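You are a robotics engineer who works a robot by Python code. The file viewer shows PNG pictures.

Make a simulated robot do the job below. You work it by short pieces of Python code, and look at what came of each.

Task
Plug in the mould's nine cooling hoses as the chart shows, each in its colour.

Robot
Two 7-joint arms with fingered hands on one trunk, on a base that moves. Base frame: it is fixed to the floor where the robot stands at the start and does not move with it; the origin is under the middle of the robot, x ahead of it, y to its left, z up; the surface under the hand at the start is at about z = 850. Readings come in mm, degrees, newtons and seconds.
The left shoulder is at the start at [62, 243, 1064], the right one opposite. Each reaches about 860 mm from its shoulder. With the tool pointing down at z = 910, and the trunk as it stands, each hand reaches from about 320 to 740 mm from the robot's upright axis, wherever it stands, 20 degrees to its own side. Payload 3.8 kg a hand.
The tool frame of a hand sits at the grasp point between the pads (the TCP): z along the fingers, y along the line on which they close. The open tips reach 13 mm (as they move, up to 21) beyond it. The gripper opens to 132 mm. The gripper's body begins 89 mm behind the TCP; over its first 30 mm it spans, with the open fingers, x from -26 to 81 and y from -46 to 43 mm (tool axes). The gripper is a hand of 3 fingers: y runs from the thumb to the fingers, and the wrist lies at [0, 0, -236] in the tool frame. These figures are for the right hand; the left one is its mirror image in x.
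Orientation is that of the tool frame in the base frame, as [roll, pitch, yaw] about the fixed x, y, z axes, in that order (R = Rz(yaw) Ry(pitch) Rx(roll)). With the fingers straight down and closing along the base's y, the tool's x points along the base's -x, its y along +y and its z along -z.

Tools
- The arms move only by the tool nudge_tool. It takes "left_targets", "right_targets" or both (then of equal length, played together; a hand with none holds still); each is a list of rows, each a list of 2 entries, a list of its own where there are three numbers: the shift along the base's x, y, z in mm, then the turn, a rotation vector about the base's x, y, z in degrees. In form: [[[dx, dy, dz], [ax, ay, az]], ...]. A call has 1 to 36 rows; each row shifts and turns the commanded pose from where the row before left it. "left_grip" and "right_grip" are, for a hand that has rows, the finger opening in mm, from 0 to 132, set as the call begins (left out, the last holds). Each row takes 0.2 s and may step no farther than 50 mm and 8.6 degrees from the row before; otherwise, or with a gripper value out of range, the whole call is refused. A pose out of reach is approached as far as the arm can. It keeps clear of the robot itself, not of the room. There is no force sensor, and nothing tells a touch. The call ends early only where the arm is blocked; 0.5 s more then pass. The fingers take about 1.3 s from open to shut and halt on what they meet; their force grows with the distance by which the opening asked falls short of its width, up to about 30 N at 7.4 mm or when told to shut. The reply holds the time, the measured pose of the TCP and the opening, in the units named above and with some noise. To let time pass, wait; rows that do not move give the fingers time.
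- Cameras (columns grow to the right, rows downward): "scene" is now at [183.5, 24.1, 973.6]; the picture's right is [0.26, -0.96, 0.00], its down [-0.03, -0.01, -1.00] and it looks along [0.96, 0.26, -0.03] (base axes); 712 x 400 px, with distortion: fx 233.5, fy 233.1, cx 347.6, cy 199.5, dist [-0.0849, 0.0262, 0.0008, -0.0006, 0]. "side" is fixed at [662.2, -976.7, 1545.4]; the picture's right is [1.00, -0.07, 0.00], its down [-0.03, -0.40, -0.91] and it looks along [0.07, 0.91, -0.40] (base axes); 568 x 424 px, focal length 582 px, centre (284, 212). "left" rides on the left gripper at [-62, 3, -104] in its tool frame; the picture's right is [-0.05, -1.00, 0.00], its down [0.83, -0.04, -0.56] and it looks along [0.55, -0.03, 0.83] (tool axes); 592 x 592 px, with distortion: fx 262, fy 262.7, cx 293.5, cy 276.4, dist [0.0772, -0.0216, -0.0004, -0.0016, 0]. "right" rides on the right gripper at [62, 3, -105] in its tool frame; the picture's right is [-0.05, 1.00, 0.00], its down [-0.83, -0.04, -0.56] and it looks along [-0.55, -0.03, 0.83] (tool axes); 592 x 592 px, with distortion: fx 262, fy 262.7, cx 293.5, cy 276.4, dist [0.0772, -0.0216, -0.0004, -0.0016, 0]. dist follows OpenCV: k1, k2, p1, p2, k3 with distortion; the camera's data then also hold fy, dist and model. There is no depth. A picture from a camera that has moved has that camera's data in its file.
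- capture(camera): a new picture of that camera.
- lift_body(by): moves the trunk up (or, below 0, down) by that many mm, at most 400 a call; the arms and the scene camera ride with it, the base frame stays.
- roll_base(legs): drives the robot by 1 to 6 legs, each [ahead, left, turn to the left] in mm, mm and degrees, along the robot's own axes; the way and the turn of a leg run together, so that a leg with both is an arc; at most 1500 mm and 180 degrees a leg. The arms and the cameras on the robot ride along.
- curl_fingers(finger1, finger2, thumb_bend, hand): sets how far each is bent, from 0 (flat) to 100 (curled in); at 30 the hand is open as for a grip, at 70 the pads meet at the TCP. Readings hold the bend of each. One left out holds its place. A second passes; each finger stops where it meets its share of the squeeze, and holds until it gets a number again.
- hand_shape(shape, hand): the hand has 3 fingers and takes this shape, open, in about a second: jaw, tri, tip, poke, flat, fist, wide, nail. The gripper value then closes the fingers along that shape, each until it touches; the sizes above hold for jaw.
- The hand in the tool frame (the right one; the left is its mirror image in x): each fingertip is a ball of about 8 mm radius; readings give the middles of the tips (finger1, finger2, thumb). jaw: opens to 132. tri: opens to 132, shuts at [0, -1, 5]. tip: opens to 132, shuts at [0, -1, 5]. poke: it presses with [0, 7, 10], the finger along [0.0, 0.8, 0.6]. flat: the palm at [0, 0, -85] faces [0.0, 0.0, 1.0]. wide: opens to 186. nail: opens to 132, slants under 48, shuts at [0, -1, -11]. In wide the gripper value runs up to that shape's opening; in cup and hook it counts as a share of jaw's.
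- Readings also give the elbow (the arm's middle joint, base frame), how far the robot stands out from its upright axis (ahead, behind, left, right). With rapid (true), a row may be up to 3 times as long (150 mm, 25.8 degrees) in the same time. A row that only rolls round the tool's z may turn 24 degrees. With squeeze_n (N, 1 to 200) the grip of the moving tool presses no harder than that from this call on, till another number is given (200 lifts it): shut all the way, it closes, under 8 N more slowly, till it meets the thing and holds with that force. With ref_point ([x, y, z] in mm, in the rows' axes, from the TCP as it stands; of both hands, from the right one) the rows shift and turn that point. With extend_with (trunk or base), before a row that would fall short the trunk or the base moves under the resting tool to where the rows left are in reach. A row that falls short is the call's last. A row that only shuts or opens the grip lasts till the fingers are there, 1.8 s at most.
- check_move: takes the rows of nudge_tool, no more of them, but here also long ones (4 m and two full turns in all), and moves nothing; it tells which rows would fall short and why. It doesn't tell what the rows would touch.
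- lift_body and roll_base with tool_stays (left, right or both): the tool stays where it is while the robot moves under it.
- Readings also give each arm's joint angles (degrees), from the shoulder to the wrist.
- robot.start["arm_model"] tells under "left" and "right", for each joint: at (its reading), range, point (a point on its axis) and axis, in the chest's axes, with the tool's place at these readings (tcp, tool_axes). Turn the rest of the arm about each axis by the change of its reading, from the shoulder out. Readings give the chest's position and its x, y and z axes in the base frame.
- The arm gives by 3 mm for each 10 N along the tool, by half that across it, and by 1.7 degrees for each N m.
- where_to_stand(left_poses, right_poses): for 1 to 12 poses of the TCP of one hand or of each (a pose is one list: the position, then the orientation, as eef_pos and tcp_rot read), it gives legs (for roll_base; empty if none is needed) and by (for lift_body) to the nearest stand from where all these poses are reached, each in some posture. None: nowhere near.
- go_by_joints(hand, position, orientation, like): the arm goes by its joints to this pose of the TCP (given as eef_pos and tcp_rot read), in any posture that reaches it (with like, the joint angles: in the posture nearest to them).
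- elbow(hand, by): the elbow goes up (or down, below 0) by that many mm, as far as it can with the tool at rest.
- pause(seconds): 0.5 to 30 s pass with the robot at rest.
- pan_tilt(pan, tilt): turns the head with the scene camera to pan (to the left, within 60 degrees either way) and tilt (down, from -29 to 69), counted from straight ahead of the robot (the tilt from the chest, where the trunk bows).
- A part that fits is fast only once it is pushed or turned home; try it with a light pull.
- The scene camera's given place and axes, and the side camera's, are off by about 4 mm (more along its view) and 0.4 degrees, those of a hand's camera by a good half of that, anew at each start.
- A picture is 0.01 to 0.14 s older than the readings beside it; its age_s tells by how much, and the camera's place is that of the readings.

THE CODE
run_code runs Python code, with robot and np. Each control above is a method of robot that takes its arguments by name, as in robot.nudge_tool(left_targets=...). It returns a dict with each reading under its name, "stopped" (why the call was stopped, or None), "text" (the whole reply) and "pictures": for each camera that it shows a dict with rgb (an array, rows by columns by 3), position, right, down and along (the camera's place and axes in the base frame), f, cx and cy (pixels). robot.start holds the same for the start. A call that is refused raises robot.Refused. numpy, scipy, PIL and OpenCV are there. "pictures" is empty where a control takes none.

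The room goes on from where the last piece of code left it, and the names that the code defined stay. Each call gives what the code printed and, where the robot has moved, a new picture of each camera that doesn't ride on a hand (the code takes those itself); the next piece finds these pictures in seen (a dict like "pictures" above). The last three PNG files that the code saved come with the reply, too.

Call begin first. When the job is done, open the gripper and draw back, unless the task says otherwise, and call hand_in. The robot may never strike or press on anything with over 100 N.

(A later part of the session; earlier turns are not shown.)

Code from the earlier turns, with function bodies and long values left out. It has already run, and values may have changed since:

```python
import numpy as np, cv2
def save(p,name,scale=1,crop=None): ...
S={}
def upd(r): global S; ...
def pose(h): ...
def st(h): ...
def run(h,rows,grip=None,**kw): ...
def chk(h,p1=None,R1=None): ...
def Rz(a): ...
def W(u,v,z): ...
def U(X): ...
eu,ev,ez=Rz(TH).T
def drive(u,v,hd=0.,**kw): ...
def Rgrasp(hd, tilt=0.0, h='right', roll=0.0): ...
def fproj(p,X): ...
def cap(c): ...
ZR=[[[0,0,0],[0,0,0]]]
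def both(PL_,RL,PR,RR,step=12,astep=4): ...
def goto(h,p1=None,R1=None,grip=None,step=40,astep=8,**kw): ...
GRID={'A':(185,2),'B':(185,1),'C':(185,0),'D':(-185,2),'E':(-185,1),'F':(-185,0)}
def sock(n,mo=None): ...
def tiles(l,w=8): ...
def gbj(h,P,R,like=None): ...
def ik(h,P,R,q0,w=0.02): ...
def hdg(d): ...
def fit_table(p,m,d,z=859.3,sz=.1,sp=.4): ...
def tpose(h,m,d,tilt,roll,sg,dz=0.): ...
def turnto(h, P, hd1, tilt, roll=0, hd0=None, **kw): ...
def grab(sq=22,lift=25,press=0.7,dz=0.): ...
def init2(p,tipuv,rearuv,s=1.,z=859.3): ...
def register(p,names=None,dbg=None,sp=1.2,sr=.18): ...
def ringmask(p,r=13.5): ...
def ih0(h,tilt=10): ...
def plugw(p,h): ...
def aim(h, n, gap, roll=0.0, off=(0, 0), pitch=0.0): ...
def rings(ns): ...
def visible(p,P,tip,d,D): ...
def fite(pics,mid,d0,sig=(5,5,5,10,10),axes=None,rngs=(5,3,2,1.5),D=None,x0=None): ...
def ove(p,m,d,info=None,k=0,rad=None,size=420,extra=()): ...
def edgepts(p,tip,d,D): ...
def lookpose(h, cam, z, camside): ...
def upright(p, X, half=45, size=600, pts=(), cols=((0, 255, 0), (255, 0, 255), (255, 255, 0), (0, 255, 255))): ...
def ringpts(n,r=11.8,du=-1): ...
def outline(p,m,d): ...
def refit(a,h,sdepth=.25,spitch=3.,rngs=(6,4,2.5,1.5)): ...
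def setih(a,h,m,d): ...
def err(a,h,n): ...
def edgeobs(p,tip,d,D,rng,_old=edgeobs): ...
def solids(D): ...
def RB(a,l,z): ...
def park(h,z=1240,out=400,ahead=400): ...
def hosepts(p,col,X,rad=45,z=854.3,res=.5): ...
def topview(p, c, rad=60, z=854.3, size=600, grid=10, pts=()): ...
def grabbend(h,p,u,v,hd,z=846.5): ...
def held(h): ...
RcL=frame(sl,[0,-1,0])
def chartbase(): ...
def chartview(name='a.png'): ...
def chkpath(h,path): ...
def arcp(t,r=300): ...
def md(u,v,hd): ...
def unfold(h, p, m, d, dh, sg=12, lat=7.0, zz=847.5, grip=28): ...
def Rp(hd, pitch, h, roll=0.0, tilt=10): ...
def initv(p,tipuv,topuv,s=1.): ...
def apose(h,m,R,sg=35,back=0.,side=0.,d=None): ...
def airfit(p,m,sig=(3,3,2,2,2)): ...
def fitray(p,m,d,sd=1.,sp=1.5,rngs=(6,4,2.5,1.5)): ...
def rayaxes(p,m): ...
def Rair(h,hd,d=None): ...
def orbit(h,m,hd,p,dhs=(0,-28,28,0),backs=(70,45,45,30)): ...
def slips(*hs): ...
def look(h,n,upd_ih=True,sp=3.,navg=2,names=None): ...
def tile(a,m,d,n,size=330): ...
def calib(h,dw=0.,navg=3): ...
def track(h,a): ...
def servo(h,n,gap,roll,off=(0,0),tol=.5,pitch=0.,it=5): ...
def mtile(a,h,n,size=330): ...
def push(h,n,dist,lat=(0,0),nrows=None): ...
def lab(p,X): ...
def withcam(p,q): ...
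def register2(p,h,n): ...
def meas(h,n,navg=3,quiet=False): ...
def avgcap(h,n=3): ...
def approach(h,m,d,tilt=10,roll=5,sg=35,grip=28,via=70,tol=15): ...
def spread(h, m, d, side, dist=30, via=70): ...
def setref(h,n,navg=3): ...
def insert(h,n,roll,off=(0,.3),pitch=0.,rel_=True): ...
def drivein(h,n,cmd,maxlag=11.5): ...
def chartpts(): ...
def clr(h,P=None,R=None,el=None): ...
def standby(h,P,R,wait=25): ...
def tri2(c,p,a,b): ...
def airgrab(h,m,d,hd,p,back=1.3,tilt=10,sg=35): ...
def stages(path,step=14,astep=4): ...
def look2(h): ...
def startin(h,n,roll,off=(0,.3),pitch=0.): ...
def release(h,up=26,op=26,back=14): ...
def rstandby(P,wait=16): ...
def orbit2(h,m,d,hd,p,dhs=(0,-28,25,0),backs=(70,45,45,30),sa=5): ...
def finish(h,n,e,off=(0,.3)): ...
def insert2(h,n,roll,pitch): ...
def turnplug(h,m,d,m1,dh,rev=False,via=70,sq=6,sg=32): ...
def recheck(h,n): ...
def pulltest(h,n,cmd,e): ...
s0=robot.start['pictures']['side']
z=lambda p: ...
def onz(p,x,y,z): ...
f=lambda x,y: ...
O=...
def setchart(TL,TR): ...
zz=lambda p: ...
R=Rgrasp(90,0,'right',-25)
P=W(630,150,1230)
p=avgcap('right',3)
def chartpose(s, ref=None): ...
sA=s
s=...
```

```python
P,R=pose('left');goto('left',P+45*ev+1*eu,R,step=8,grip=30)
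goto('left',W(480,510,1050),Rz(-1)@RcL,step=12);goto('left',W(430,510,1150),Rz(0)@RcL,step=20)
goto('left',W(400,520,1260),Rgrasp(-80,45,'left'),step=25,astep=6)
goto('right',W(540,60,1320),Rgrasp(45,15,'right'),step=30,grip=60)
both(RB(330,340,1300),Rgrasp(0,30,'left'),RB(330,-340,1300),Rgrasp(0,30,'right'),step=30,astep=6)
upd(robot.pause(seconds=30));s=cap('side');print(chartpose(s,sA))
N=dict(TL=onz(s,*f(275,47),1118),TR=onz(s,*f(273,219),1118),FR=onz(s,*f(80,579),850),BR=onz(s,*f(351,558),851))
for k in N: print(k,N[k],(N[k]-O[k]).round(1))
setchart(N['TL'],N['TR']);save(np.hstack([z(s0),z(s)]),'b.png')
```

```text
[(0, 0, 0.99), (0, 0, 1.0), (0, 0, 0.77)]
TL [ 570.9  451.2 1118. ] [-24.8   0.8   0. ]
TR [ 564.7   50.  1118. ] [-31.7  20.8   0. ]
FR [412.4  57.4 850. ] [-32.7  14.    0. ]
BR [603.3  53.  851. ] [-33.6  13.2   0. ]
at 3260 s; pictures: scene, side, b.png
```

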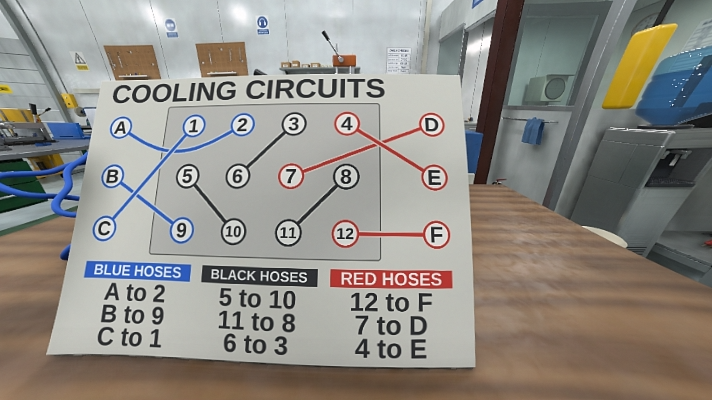

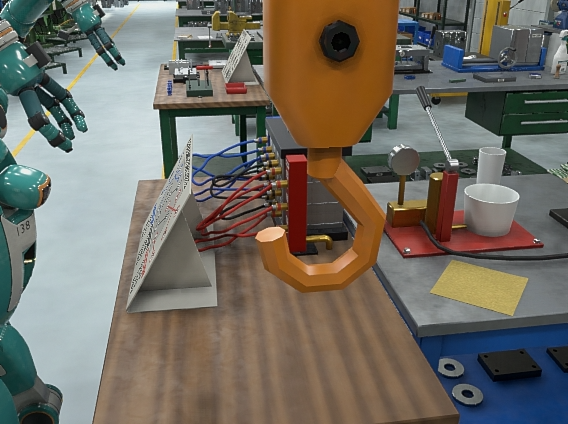

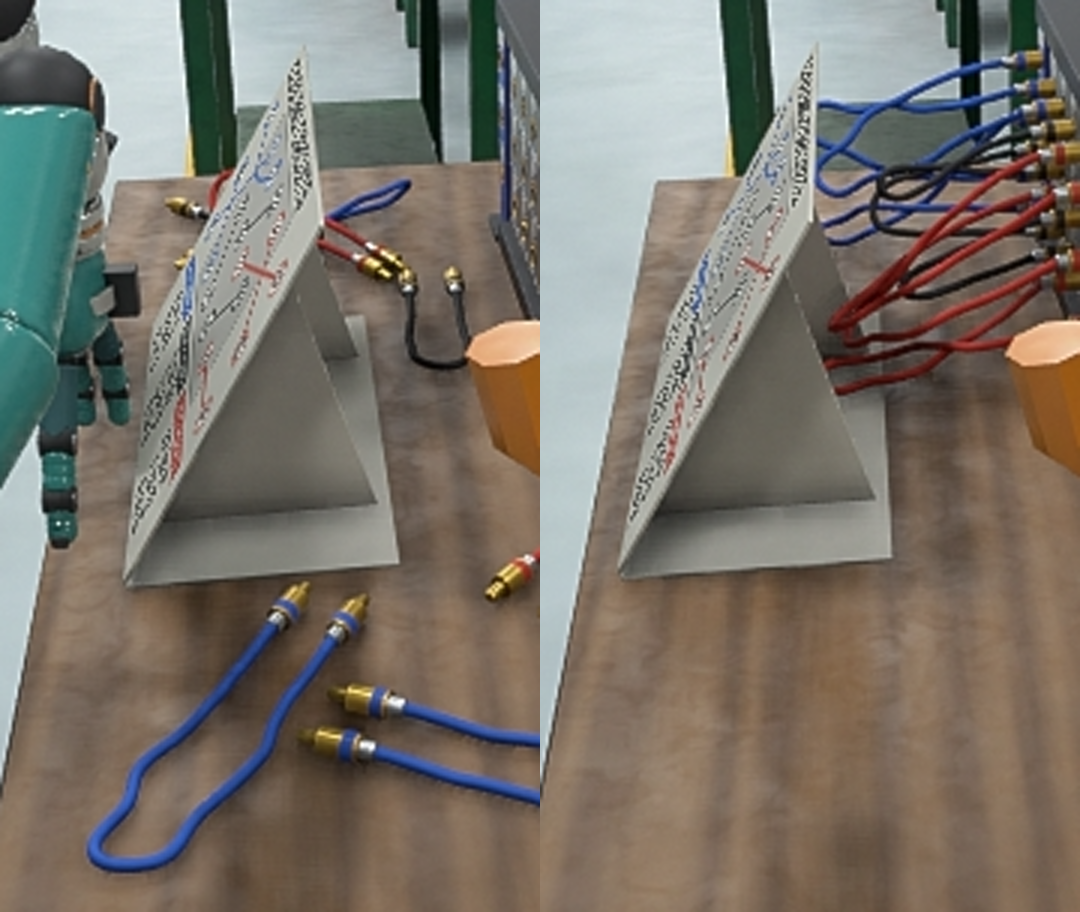

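```python
drive(120,560,0);upd(robot.pan_tilt(pan=-5,tilt=18))
goto('left',W(700,700,1200),Rgrasp(-45,15,'left'),step=30,grip=120)
R=Rgrasp(-80,15,'left',-22);P=W(745,665,1165);print(chk('left',P,R)['text'][:40]);goto('left',P,R,step=20)
p=avgcap('left',4);print(U(p['position']));im=np.clip(p['rgb'],0,255).astype(np.uint8)
uv=fproj(p,np.array([sock(n) for n in GRID]));x0,y0=np.maximum(uv.min(0).astype(int)-50,0);x1,y1=np.minimum(uv.max(0).astype(int)+50,592);k=1000/max(x1-x0,y1-y0)
save(cv2.resize(im[y0:y1,x0:x1],None,fx=k,fy=k,interpolation=cv2.INTER_CUBIC),'a.png')
goto('left',W(600,720,1260),Rgrasp(-20,20,'left'),step=30,grip=60);goto('left',RB(330,340,1300),Rgrasp(0,30,'left'),step=30)
c=cap('scene');save(cv2.resize(c['rgb'][110:370,200:560],(1260,910),interpolation=cv2.INTER_CUBIC),'b.png');print(chartpose(cap('side'),sA))
```

```text
base (array([120.04, 554.53]), 0.09999999999999964) [355.0, 280.0, 600.0, 603.0]
!! SHORT left 118.8 16.3 [-57.5, 146.8, 96.0, 81.6, 112.1, -86.8, -78.2]
left hand would fall short: row 1, 2, 3 
!! SHORT left 184.2 56.2 [-53.7, 146.7, 90.1, 81.5, 115.4, -84.2, -79.1]
[ 522.55  811.08 1320.24]
!! SHORT left 51.1 10.2 [-53.6, 146.5, 90.2, 81.7, 115.5, -84.3, -79.0]
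[(0, 0, 0.98), (0, 0, 1.0), (0, 0, 0.71)]
at 3272 s; pictures: scene, side, a.png, b.png
```

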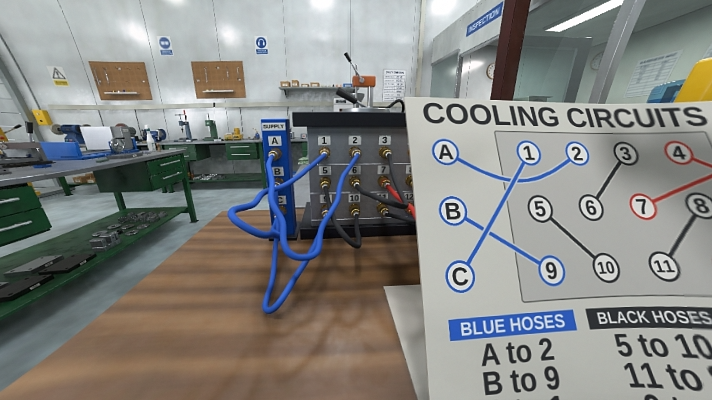

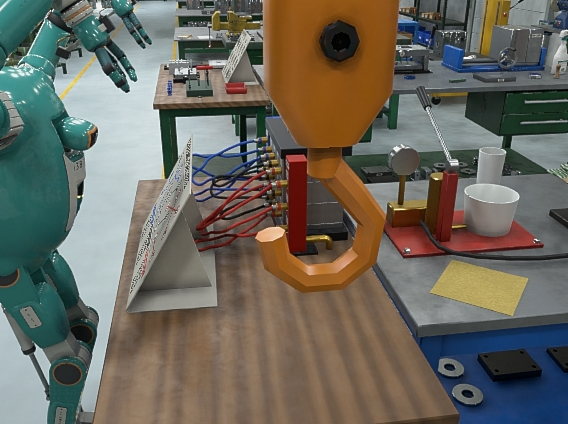

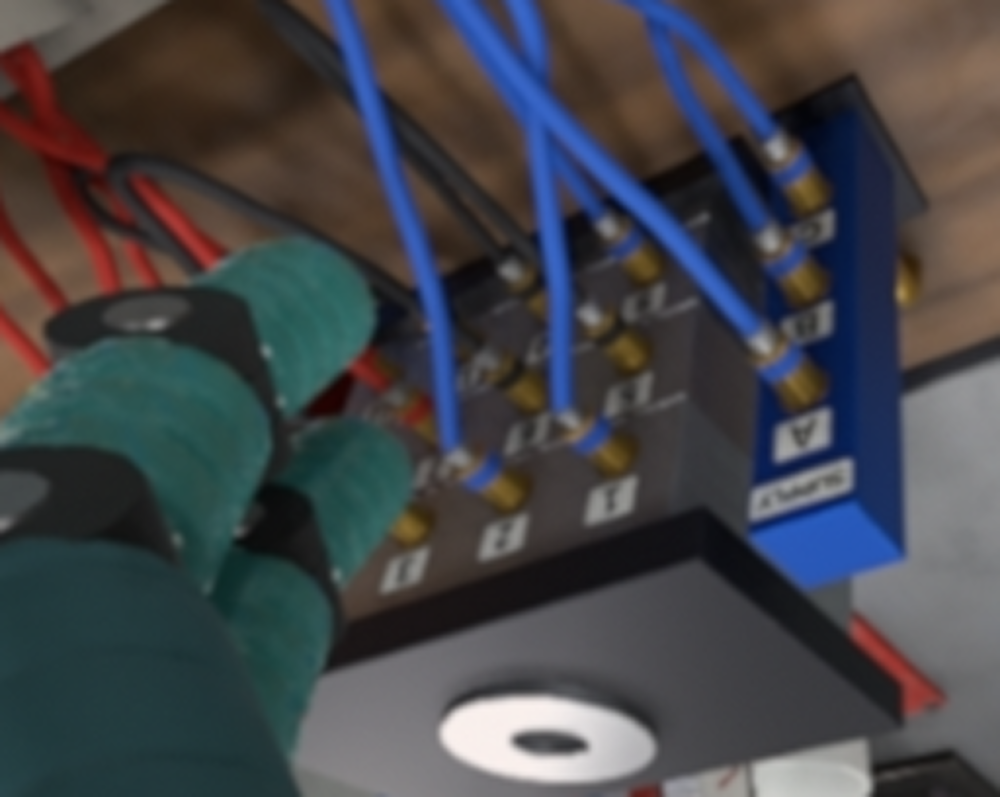

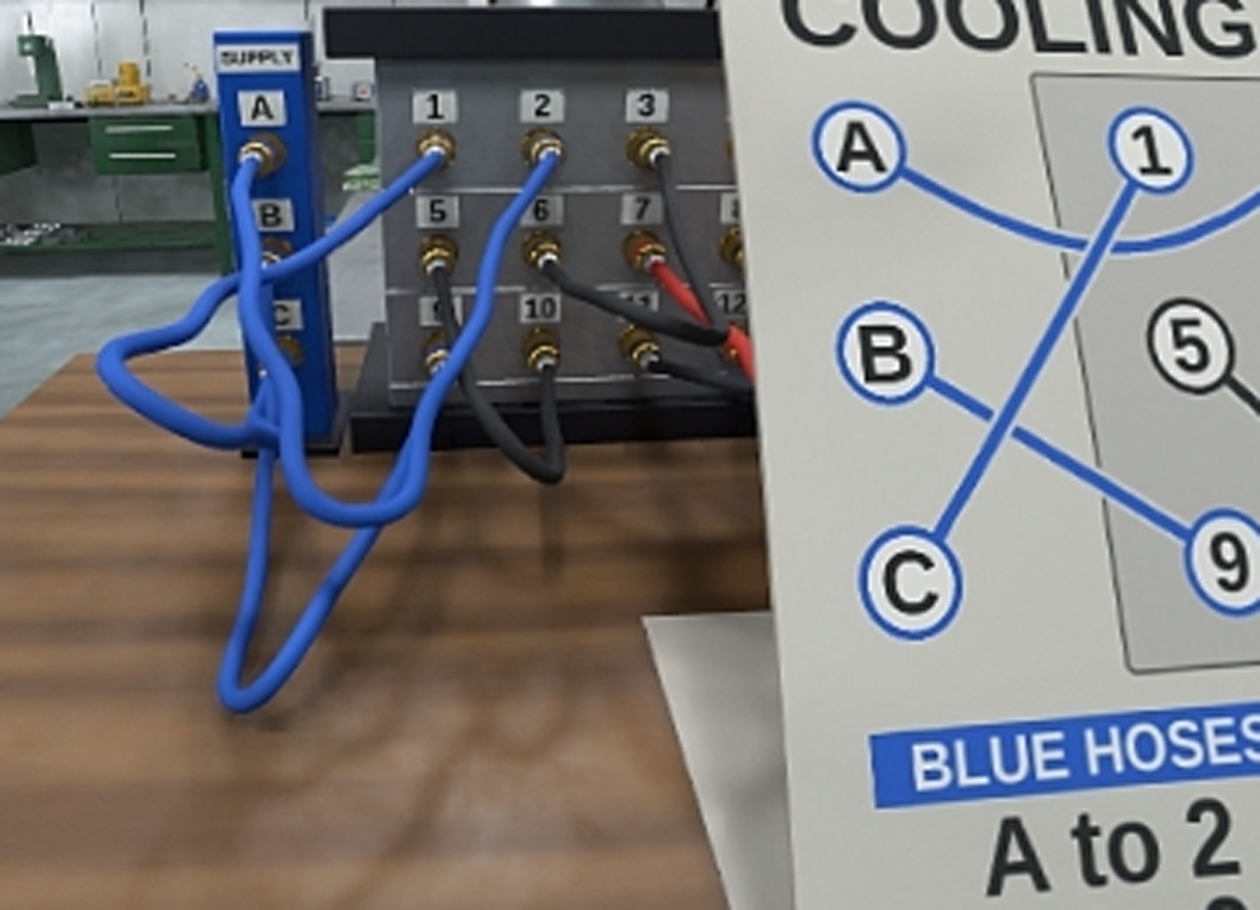

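```python
drive(100,230,0);print(clr('right'),clr('left'))
path=[(W(540,40,1320),Rgrasp(40,15,'right')),(W(700,170,1215),Rgrasp(70,0,'right',-28))];tx=chkpath('right',path);print(tx[:40])
if 'every row' in tx:
    for P,R in path: goto('right',P,R,step=28,grip=125)
    print(clr('right'));p=avgcap('right',4);print(U(p['position']));im=np.clip(p['rgb'],0,255).astype(np.uint8)
    uv=fproj(p,np.array([sock(n) for n in GRID]));x0,y0=np.maximum(uv.min(0).astype(int)-45,0);x1,y1=np.minimum(uv.max(0).astype(int)+[150,45],592);k=1000/max(x1-x0,y1-y0)
    save(cv2.resize(im[y0:y1,x0:x1],None,fx=k,fy=k,interpolation=cv2.INTER_CUBIC),'a.png')
    goto('right',*path[0],step=28);goto('right',RB(330,-340,1300),Rgrasp(0,30,'right'),step=30)
drive(-120,420,0);run('left',ZR,grip=120);run('right',ZR,grip=120);upd(robot.pan_tilt(pan=0,tilt=15));upd(robot.pause(seconds=10));print(chartpose(cap('side'),sA),S['stopped'])
```

```text
base (array([101.72, 221.81]), 0.39999999999999947) [354.0, 280.0, 600.0, 603.0]
{'fore': 434, 'hand': 241, 'cam': 354} {'fore': 426, 'hand': 224, 'cam': 344}
every row is in reach
right fingertips a
!! SHORT right 9.7 0.7 [121.2, 66.5, -63.0, 83.7, 115.3, -108.3, -75.8]
{'fore': 221, 'hand': 118, 'cam': 179}
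[ 633.32  130.59 1306.03]
base (array([-125.87,  419.22]), 0.39999999999999947) [360.0, 280.0, 598.0, 605.0]
[(0, 0, 1.0), (0, 0, 1.0), (0, 0, 0.77)] None
at 3303 s; pictures: scene, side, a.png
```

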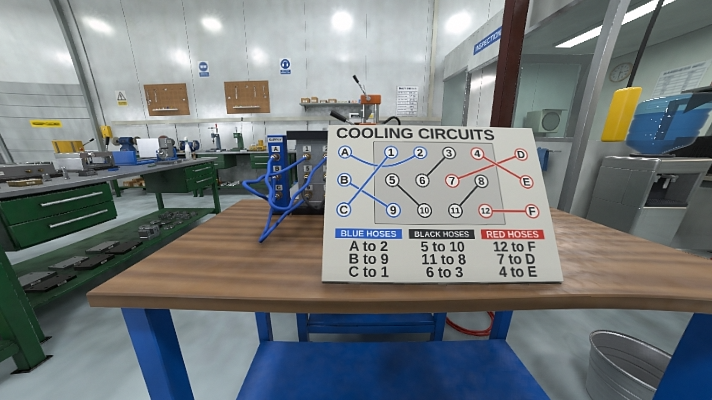

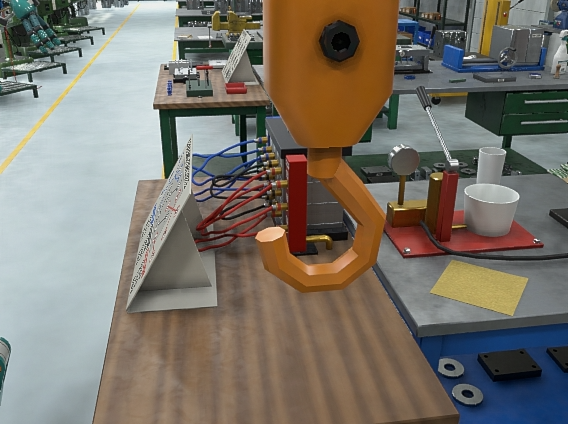

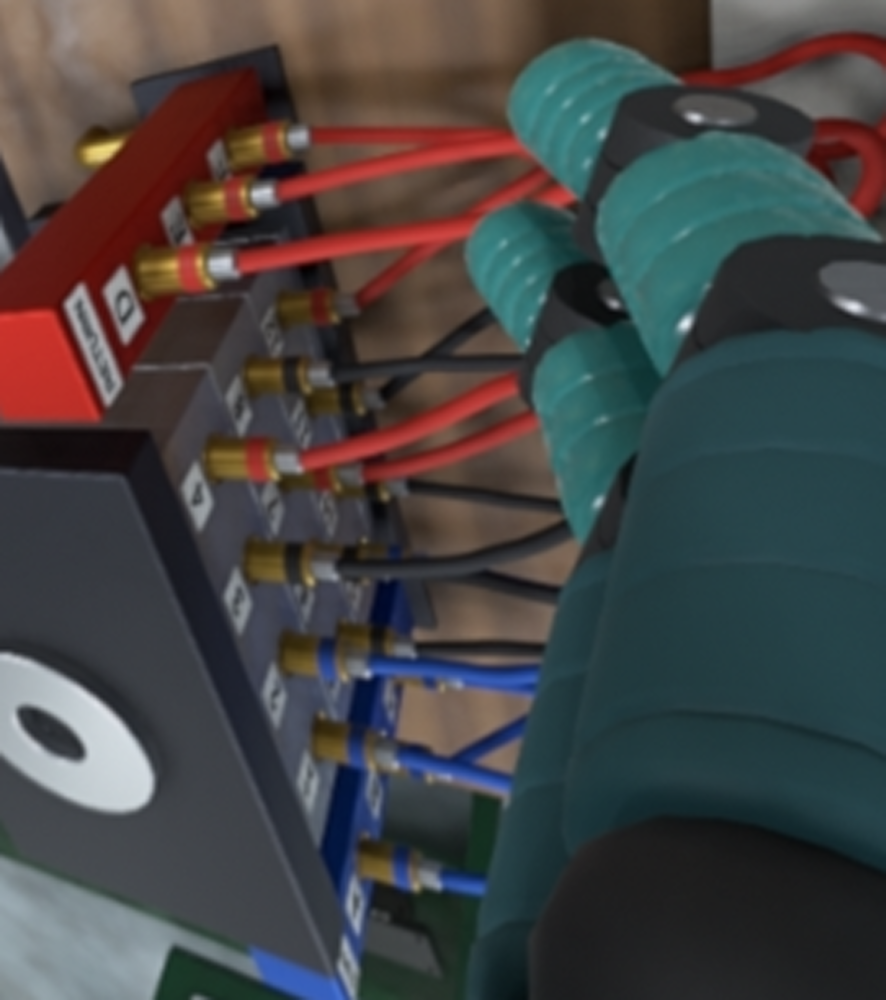

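Request:
hand_in()

```text
Handed in.
```

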